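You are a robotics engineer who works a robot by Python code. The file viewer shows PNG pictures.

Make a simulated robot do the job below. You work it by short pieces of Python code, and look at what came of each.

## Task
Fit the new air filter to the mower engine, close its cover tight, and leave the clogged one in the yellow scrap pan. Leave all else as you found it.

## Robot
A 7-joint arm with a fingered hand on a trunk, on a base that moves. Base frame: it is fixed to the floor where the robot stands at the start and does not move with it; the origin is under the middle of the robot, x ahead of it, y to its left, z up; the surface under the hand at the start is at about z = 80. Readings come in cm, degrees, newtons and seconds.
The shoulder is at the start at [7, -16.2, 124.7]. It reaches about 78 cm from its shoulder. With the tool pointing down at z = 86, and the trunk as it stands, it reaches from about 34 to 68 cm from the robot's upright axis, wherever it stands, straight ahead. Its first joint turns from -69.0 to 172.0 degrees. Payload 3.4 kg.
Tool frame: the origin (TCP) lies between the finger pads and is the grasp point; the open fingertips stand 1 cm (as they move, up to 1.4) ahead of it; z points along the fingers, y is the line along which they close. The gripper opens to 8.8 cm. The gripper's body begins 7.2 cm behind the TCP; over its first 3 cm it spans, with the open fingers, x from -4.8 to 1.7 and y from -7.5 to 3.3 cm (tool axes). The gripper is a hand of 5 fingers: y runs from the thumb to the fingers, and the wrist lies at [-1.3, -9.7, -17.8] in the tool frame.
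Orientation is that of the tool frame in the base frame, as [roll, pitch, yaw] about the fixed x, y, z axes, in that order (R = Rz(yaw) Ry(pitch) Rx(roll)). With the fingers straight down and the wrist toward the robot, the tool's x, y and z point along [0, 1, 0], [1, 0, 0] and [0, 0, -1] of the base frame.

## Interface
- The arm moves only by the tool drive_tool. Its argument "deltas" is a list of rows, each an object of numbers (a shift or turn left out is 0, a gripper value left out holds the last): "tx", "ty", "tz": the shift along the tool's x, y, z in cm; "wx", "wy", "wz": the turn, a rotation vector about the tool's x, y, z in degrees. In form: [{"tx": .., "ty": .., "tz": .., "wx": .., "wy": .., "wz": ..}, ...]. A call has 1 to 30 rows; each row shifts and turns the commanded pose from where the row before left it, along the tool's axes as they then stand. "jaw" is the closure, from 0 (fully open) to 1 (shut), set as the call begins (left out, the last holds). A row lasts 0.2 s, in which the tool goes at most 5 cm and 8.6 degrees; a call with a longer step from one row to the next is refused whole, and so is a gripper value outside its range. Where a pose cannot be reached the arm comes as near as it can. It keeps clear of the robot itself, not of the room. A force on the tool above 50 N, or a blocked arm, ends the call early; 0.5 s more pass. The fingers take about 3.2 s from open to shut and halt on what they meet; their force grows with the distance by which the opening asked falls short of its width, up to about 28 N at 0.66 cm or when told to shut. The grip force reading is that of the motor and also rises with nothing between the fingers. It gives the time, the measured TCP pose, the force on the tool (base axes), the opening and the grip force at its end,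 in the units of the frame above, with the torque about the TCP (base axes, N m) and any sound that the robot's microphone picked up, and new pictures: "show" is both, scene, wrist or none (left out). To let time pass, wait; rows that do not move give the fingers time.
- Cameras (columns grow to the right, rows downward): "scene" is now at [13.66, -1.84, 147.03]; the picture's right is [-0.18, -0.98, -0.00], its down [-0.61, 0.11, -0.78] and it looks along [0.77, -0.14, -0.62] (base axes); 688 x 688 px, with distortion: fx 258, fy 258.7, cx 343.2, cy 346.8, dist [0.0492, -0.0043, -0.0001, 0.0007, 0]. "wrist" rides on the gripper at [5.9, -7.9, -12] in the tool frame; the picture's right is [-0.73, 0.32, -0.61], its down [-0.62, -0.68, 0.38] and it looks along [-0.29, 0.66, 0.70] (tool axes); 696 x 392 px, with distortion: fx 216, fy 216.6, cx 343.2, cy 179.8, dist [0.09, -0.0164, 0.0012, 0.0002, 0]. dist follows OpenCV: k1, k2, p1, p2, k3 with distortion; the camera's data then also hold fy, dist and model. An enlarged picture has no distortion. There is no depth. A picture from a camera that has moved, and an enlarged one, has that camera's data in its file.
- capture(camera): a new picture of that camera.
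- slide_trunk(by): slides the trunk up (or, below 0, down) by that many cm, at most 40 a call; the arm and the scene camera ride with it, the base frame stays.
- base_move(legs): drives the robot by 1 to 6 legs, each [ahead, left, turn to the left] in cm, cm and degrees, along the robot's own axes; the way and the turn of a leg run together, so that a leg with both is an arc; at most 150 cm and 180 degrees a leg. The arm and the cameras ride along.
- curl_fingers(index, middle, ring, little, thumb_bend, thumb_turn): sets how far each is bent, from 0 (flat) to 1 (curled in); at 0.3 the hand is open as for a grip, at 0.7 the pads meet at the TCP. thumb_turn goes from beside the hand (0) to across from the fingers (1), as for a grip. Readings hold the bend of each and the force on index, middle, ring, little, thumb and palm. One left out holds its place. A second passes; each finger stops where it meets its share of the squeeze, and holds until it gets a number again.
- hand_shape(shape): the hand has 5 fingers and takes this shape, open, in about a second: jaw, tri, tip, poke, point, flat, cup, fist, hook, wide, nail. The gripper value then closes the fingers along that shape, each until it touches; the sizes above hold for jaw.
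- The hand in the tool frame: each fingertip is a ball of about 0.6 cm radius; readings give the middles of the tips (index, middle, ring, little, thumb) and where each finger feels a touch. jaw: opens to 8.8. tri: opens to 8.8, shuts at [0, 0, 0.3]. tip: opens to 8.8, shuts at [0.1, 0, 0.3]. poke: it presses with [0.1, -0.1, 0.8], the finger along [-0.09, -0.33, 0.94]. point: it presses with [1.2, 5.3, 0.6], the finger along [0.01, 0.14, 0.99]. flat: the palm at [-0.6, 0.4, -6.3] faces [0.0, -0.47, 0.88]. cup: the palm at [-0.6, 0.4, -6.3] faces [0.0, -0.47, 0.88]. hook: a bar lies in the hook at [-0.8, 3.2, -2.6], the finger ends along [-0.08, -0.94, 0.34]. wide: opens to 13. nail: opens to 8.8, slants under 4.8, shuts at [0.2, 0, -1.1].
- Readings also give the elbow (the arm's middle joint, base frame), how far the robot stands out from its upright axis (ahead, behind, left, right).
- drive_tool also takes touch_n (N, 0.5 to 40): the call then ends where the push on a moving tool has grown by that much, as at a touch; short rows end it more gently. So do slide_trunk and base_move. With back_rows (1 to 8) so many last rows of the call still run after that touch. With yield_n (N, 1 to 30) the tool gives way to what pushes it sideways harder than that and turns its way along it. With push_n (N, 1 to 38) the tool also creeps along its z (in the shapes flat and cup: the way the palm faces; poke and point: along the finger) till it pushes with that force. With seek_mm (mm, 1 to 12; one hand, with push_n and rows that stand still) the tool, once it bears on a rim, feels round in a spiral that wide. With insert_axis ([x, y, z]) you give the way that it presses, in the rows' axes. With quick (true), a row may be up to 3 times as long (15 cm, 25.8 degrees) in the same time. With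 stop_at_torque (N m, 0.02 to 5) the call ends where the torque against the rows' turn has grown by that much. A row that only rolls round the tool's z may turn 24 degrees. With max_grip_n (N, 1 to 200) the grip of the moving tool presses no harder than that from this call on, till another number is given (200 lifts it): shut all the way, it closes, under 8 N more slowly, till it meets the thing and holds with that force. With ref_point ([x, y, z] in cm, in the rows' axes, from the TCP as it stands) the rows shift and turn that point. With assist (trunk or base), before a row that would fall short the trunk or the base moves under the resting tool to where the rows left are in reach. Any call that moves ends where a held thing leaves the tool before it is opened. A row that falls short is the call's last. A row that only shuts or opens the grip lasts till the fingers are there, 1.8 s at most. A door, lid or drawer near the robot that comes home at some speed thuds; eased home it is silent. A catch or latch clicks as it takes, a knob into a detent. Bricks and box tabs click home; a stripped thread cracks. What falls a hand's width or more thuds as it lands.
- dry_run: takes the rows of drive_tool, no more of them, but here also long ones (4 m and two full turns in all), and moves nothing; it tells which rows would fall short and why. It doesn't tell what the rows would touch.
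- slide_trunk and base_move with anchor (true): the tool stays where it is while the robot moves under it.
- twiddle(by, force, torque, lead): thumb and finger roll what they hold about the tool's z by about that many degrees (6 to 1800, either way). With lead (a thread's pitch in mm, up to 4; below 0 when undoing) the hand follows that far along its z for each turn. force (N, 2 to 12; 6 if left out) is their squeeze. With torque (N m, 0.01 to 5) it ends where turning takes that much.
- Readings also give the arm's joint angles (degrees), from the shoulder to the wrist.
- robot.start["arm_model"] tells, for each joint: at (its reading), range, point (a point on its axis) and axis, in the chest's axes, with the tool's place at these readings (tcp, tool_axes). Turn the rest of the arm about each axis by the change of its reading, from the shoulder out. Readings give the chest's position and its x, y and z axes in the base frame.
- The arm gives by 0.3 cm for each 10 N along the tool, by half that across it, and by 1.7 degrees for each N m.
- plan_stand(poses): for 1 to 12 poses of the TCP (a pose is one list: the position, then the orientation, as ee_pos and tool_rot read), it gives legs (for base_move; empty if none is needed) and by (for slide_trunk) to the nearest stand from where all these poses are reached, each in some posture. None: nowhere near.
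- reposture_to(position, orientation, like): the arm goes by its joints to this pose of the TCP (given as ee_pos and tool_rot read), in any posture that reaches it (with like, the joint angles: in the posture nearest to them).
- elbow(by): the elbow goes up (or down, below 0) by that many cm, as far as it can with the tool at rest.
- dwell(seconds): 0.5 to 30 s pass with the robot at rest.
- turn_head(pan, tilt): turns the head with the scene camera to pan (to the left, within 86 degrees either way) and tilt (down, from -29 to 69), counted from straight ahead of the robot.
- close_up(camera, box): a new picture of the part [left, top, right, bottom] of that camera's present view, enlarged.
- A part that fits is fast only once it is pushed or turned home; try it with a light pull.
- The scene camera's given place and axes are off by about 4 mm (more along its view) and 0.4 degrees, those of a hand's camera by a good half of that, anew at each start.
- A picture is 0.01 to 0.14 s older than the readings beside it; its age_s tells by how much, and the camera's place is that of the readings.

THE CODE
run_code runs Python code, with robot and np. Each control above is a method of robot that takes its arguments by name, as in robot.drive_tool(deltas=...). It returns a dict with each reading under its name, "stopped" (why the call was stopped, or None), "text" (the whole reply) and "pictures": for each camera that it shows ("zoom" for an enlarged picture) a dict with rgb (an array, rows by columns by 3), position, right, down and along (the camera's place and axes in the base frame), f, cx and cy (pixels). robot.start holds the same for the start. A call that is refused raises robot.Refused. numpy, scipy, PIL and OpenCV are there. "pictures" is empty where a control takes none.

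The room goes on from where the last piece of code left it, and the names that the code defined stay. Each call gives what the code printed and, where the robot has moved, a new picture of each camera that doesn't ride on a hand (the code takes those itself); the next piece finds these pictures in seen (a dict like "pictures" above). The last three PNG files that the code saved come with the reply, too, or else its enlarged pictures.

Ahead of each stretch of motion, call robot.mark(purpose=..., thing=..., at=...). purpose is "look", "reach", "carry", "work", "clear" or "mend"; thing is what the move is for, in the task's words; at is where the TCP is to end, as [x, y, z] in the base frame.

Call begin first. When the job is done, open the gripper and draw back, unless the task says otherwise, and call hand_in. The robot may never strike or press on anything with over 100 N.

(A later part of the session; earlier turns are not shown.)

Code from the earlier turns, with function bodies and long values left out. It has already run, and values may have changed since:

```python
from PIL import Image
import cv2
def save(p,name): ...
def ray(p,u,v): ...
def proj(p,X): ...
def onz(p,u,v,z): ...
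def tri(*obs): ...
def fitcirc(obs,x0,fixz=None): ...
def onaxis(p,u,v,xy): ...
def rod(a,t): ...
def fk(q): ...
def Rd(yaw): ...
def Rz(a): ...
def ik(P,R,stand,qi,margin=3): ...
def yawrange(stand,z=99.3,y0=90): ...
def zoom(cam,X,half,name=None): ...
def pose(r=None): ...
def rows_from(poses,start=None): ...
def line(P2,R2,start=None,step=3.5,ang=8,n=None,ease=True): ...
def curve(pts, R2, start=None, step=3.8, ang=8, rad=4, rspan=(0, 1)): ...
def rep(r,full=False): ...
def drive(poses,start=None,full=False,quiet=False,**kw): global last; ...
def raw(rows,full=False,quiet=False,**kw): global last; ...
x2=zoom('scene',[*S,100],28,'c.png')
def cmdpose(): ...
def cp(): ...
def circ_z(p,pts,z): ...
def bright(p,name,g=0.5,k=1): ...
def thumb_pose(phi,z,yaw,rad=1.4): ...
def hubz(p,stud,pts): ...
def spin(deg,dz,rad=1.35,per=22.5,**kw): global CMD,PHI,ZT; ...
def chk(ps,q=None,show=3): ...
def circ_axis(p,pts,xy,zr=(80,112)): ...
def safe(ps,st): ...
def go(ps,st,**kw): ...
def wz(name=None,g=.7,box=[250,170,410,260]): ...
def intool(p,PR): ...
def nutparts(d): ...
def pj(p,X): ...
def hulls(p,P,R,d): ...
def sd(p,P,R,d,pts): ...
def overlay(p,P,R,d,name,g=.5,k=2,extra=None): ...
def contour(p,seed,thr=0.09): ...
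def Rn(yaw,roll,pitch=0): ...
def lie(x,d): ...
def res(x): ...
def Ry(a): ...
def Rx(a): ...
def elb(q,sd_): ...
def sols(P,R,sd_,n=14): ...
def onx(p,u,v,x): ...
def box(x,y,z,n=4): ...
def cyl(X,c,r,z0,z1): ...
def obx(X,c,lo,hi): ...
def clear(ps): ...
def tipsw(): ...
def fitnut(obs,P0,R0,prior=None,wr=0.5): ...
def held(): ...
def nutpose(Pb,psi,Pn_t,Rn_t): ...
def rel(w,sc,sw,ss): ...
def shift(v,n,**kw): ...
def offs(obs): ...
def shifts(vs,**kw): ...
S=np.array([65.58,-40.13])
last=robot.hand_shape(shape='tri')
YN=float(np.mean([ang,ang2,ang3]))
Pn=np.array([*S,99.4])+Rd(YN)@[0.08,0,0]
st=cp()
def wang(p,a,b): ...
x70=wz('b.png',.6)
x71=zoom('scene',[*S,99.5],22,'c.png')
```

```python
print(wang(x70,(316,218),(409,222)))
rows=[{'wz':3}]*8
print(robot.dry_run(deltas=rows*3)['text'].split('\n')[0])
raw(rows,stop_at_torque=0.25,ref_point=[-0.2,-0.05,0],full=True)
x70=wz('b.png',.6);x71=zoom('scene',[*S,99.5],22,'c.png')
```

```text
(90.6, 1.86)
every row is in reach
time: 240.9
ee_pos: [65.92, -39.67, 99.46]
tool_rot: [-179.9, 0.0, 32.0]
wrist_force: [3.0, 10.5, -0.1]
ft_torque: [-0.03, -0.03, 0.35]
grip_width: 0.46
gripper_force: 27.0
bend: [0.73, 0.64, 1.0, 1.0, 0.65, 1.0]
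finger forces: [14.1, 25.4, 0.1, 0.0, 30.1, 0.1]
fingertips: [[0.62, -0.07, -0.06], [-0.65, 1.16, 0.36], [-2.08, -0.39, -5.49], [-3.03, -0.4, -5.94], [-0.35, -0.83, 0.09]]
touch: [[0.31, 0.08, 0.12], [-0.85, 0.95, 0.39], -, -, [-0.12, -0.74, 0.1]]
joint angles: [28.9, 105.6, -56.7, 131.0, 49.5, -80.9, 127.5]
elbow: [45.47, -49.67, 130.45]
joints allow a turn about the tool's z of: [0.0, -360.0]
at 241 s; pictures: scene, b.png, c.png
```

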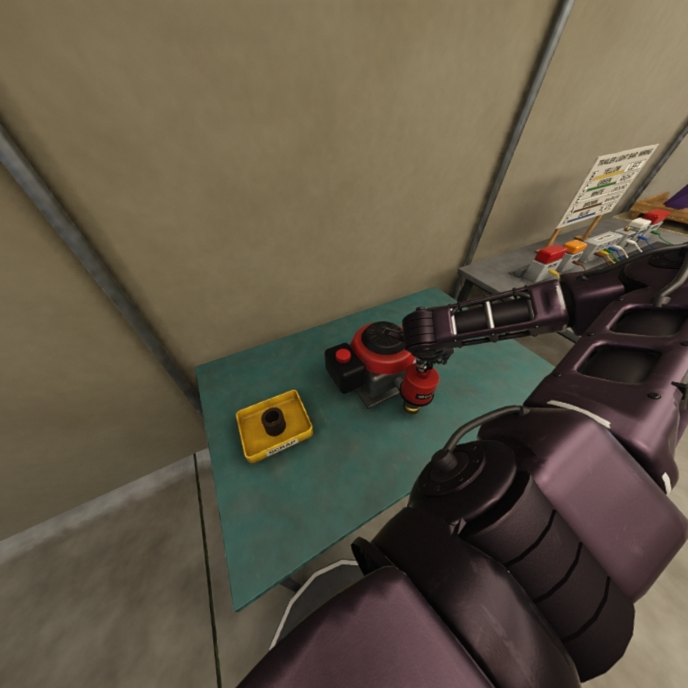

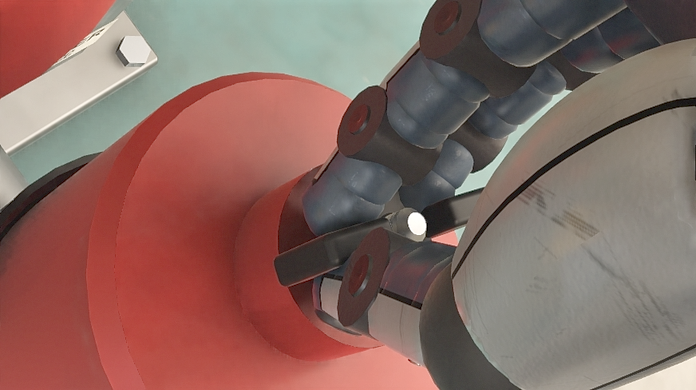

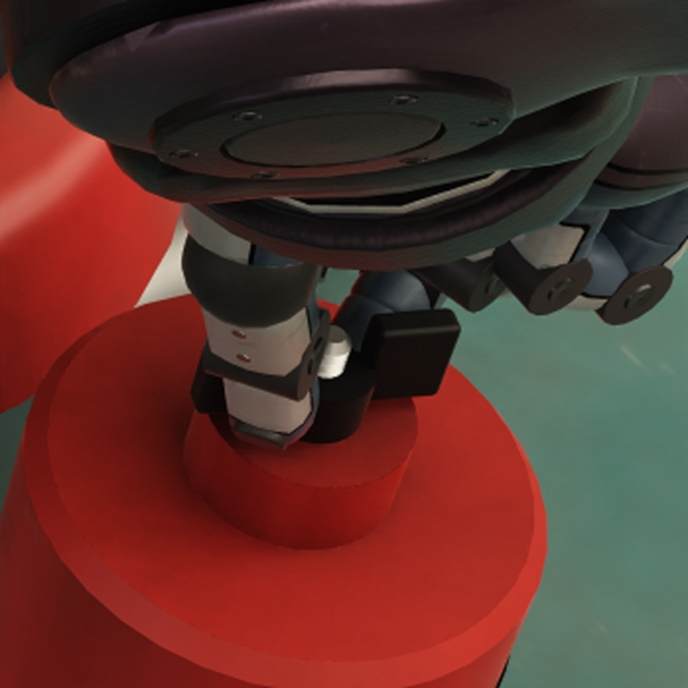

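```python
print(wang(x70,(331,246),(416,222)))
raw([{'wz':3}]*6,stop_at_torque=0.18,ref_point=[-0.3,0.0,0],full=True)
x70=wz('b.png',.6);x71=zoom('scene',[*S,99.5],22,'c.png')
```

```text
(79.4, 1.84)
time: 242.7
ee_pos: [66.12, -39.83, 99.45]
tool_rot: [-179.7, -0.1, 14.2]
wrist_force: [4.2, 10.6, 0.3]
ft_torque: [0.0, -0.09, 0.44]
grip_width: 0.46
gripper_force: 26.7
bend: [0.73, 0.64, 1.0, 1.0, 0.65, 1.0]
finger forces: [16.7, 25.9, 0.0, 0.1, 33.1, 0.0]
fingertips: [[0.5, -0.25, -0.01], [-0.69, 1.35, 0.41], [-2.08, -0.39, -5.49], [-3.03, -0.4, -5.94], [-0.52, -0.88, 0.05]]
touch: [[0.21, 0.04, 0.12], [-0.84, 0.96, 0.4], -, -, [-0.31, -0.61, 0.11]]
joint angles: [-4.9, 109.9, -27.5, 126.0, 62.5, -80.7, 145.2]
elbow: [49.09, -46.99, 133.34]
joints allow a turn about the tool's z of: [100.0, -190.0]
at 243 s; pictures: scene, b.png, c.png
```

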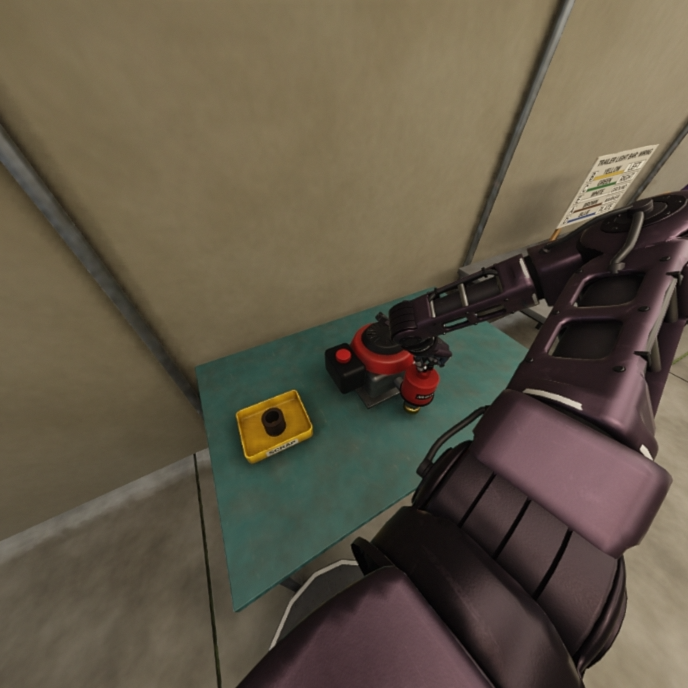

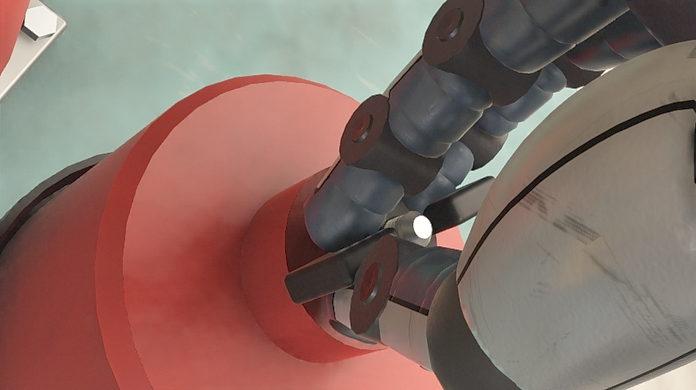

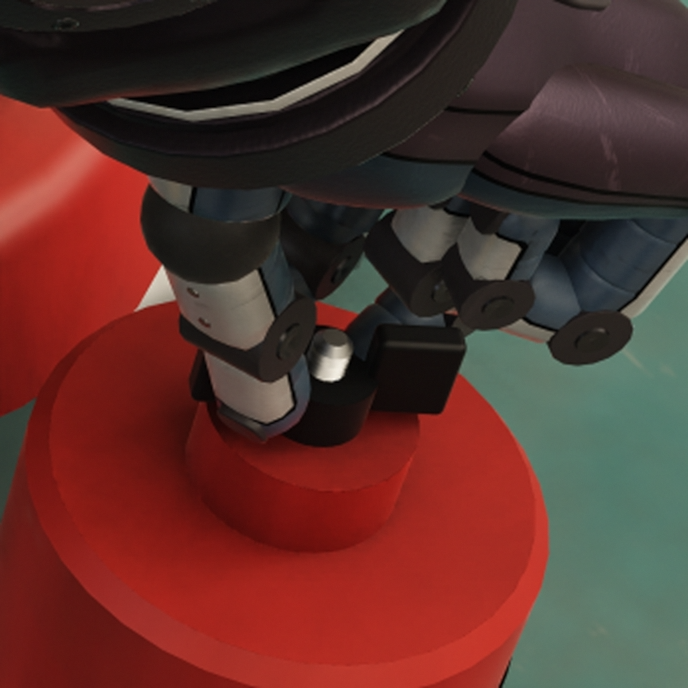

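```python
print(wang(x71,(461,340),(337,337)))
raw([{'wz':3}]*5,stop_at_torque=0.15,ref_point=[-0.35,0.0,0],full=True)
x70=wz('b.png',.6);x71=zoom('scene',[*S,99.5],22,'c.png')
```

```text
(-111.8, 1.77)
time: 244.5
ee_pos: [66.21, -39.84, 99.55]
tool_rot: [179.9, -0.4, -0.5]
wrist_force: [4.6, 9.4, -0.4]
ft_torque: [-0.13, -0.11, 0.45]
grip_width: 0.36
gripper_force: 27.3
bend: [0.74, 0.63, 1.0, 1.0, 0.65, 1.0]
finger forces: [6.6, 29.7, 0.1, 0.0, 33.7, 0.0]
fingertips: [[0.53, -0.39, -0.02], [-0.51, 1.38, 0.46], [-2.08, -0.39, -5.49], [-3.03, -0.4, -5.94], [-0.63, -0.91, 0.11]]
touch: [[0.2, 0.05, 0.18], [-0.66, 1.12, 0.41], -, -, [-0.39, -0.84, -0.08]]
joint angles: [-18.2, 114.3, -16.9, 121.2, 73.8, -80.4, 156.0]
elbow: [51.37, -44.66, 135.15]
joints allow a turn about the tool's z of: [90.0, -210.0]
at 244 s; pictures: scene, b.png, c.png
```

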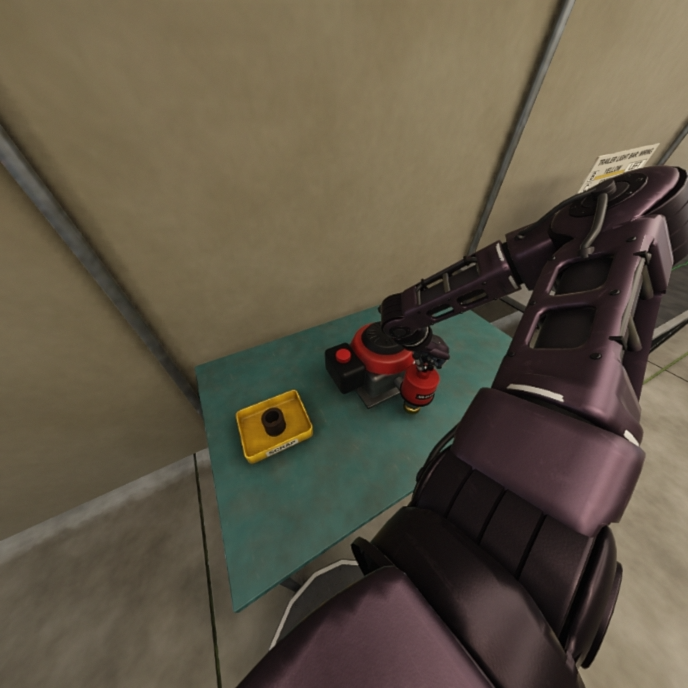

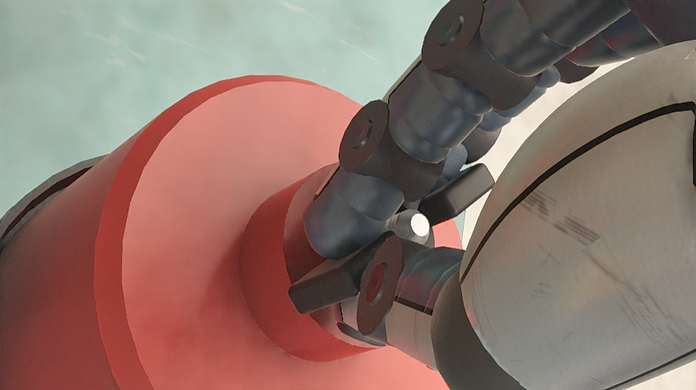

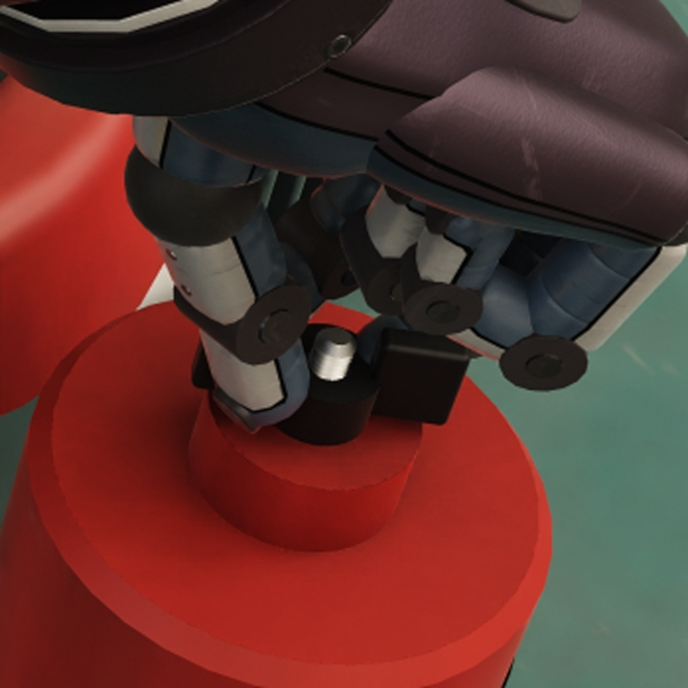

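```python
print(wang(x71,(466,352),(341,335)))
robot.mark(purpose='clear',thing='wing nut',at=[66,-46,113])
raw([{'tx':.1},{'tx':.1},{},{}],jaw=0.5,full=True)
st=cp();qn=np.array(last['joint angles'])
ps=line(st[0]+[0,0,3],st[1],start=st,n=2,ease=False)
ps+=curve([[66,-41,108],[66,-47,113]],Rd(100),start=ps[-1],ang=8)
print(robot.dry_run(deltas=rows_from(ps,st))['text'].split('\n')[0])
if max(last['finger forces'])<1.5:
    go(ps,st,jaw=0,full=True)
x72=zoom('scene',[*S,94],34,'a.png');x73=zoom('scene',[*S,99],15);bright(x73,'b.png',.7);x74=zoom('scene',[70,-18,85],125,'c.png')
```

```text
(-120.8, 1.77)
time: 248.1
ee_pos: [66.04, -40.35, 99.55]
tool_rot: [179.8, 0.3, -1.5]
wrist_force: [0.0, -0.7, -0.9]
mean force: [-0.18, 0.21, -0.13]
ft_torque: [0.01, 0.01, 0.03]
grip_width: 4.41
gripper_force: 0.1
bend: [0.5, 0.5, 0.95, 0.96, 0.51, 1.0]
finger forces: [0.0, 0.0, 0.0, 0.1, 0.0, 0.0]
fingertips: [[0.72, 2.77, 0.26], [-0.71, 2.8, 0.4], [-2.05, -0.59, -4.64], [-3.03, -0.7, -5.24], [0.01, -2.89, 0.33]]
joint angles: [-20.8, 117.2, -16.7, 120.0, 76.5, -77.4, 156.2]
elbow: [51.94, -43.55, 135.7]
joints allow a turn about the tool's z of: [90.0, -200.0]
every row is in reach
time: 252.1
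ee_pos: [65.81, -47.03, 113.16]
tool_rot: [179.9, 0.1, 100.1]
wrist_force: [-0.3, 0.4, 0.7]
ft_torque: [-0.02, 0.01, 0.01]
grip_width: 8.26
gripper_force: 0.1
bend: [0.3, 0.3, 0.95, 0.96, 0.34, 0.97]
finger forces: [0.0, 0.0, 0.0, 0.0, 0.0, 0.0]
fingertips: [[0.7, 4.97, 0.23], [-0.67, 5.04, 0.4], [-2.05, -0.59, -4.64], [-3.03, -0.7, -5.24], [0.0, -4.96, 0.1]]
joint angles: [49.3, 133.8, -67.4, 111.9, 116.1, -35.6, -6.1]
elbow: [31.26, -49.8, 137.74]
joints allow a turn about the tool's z of: [20.0, -60.0]
at 252 s; pictures: scene, a.png, b.png, c.png
```

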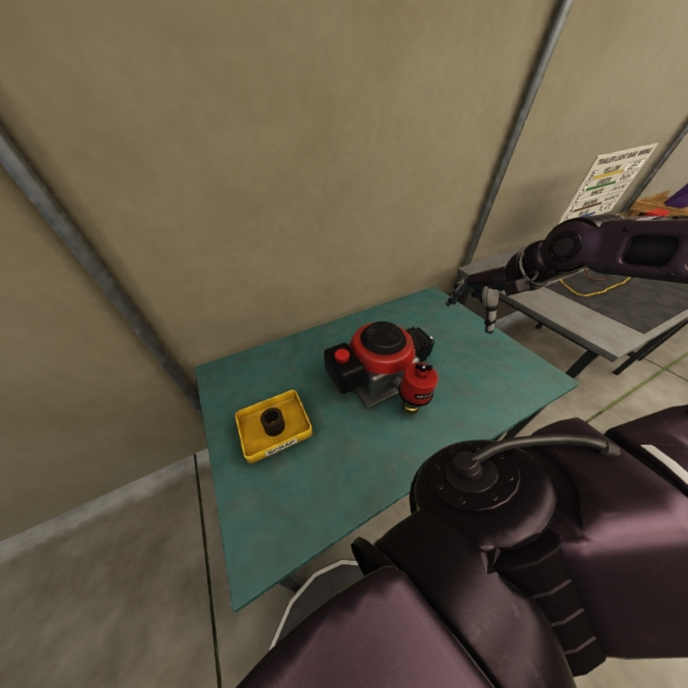

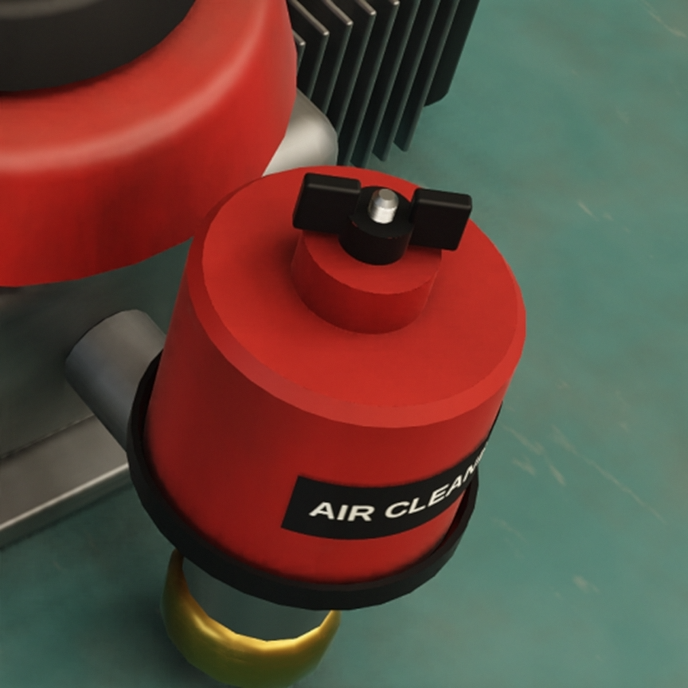

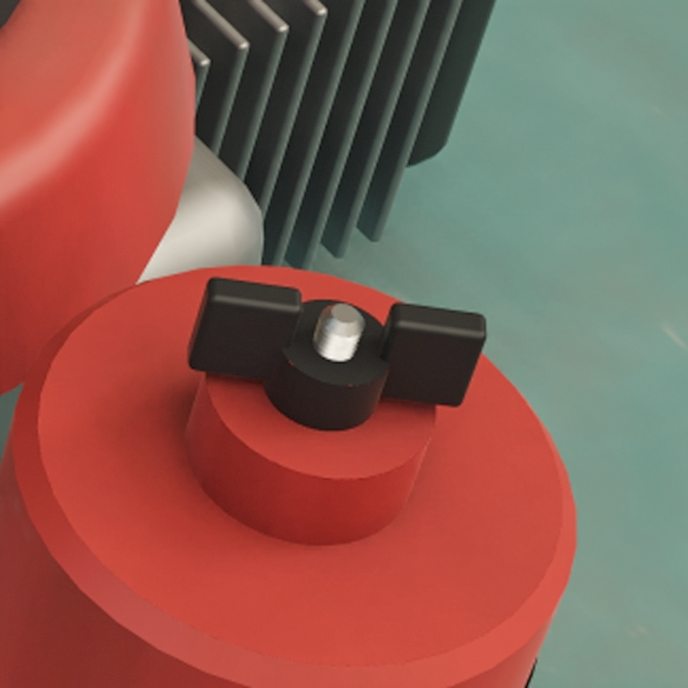

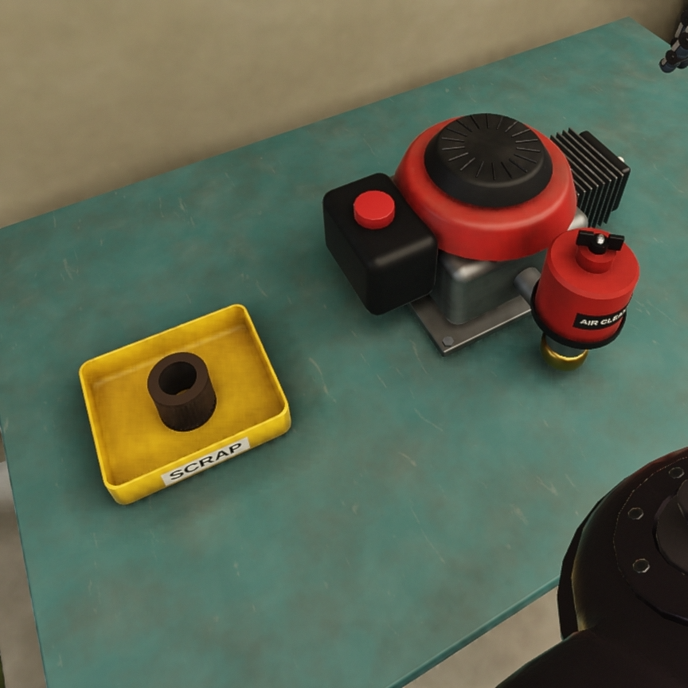

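```python
print(wang(x73,(484,316),(344,312)))
x75=zoom('scene',[*S,100],28)
def studc(p):
    im=p['rgb'].astype(float);m=(im.min(2)>90)&(np.ptp(im,axis=2)<45);u,v=proj(p,[65.3,-39.7,99.8])[0].astype(int)
    mm=np.zeros_like(m);mm[v-35:v+35,u-30:u+30]=1;ys,xs=np.nonzero(m&mm);return int(xs.mean()),ys.min(),ys.max()
outs=[]
for p in (x2,x75):
    u,v=proj(p,[65.3,-39.7,99.3])[0].astype(int);print(studc(p))
    outs.append(cv2.resize((255*(p['rgb'][v-100:v+130,u-120:u+120]/255.)**.55).astype(np.uint8),None,fx=3,fy=3,interpolation=cv2.INTER_CUBIC))
Image.fromarray(np.hstack(outs)).save('a.png')
```

```text
(-112.2, 1.86)
(341, np.int64(360), np.int64(390))
(330, np.int64(338), np.int64(392))
at 252 s; pictures: a.png
```

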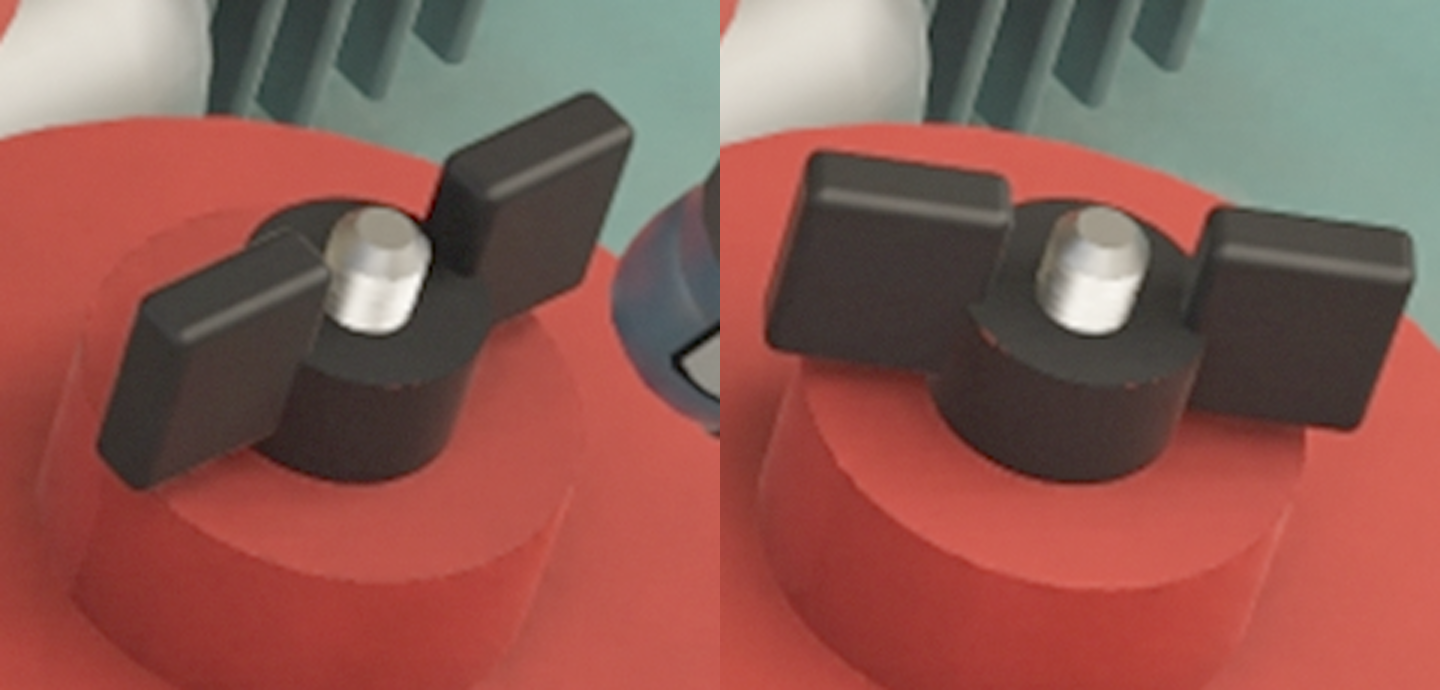

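```python
last=robot.dwell(seconds=3)
x76=zoom('scene',[*S,99],15)
Image.fromarray(np.hstack([x73['rgb'],x76['rgb']])).save('a.png')
```

```text
at 255 s; pictures: scene, a.png
```

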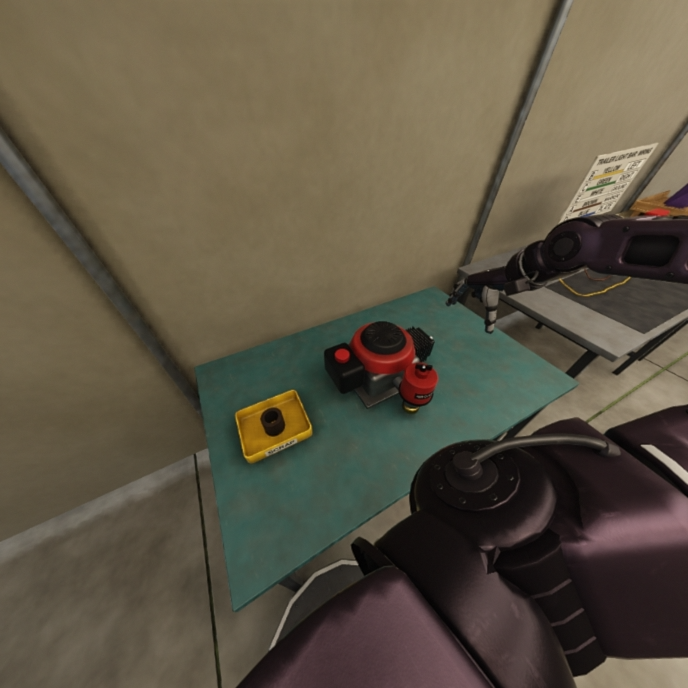

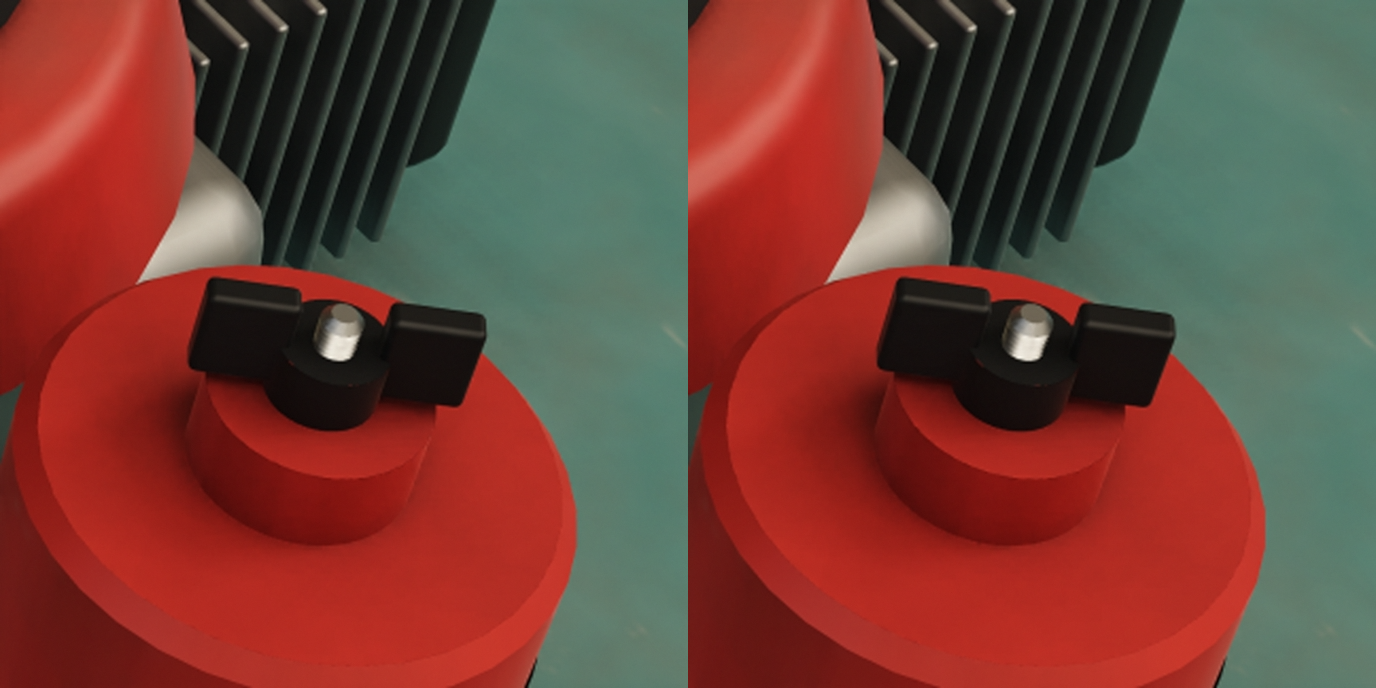

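Request:
hand_in()

```text
Handed in.
```

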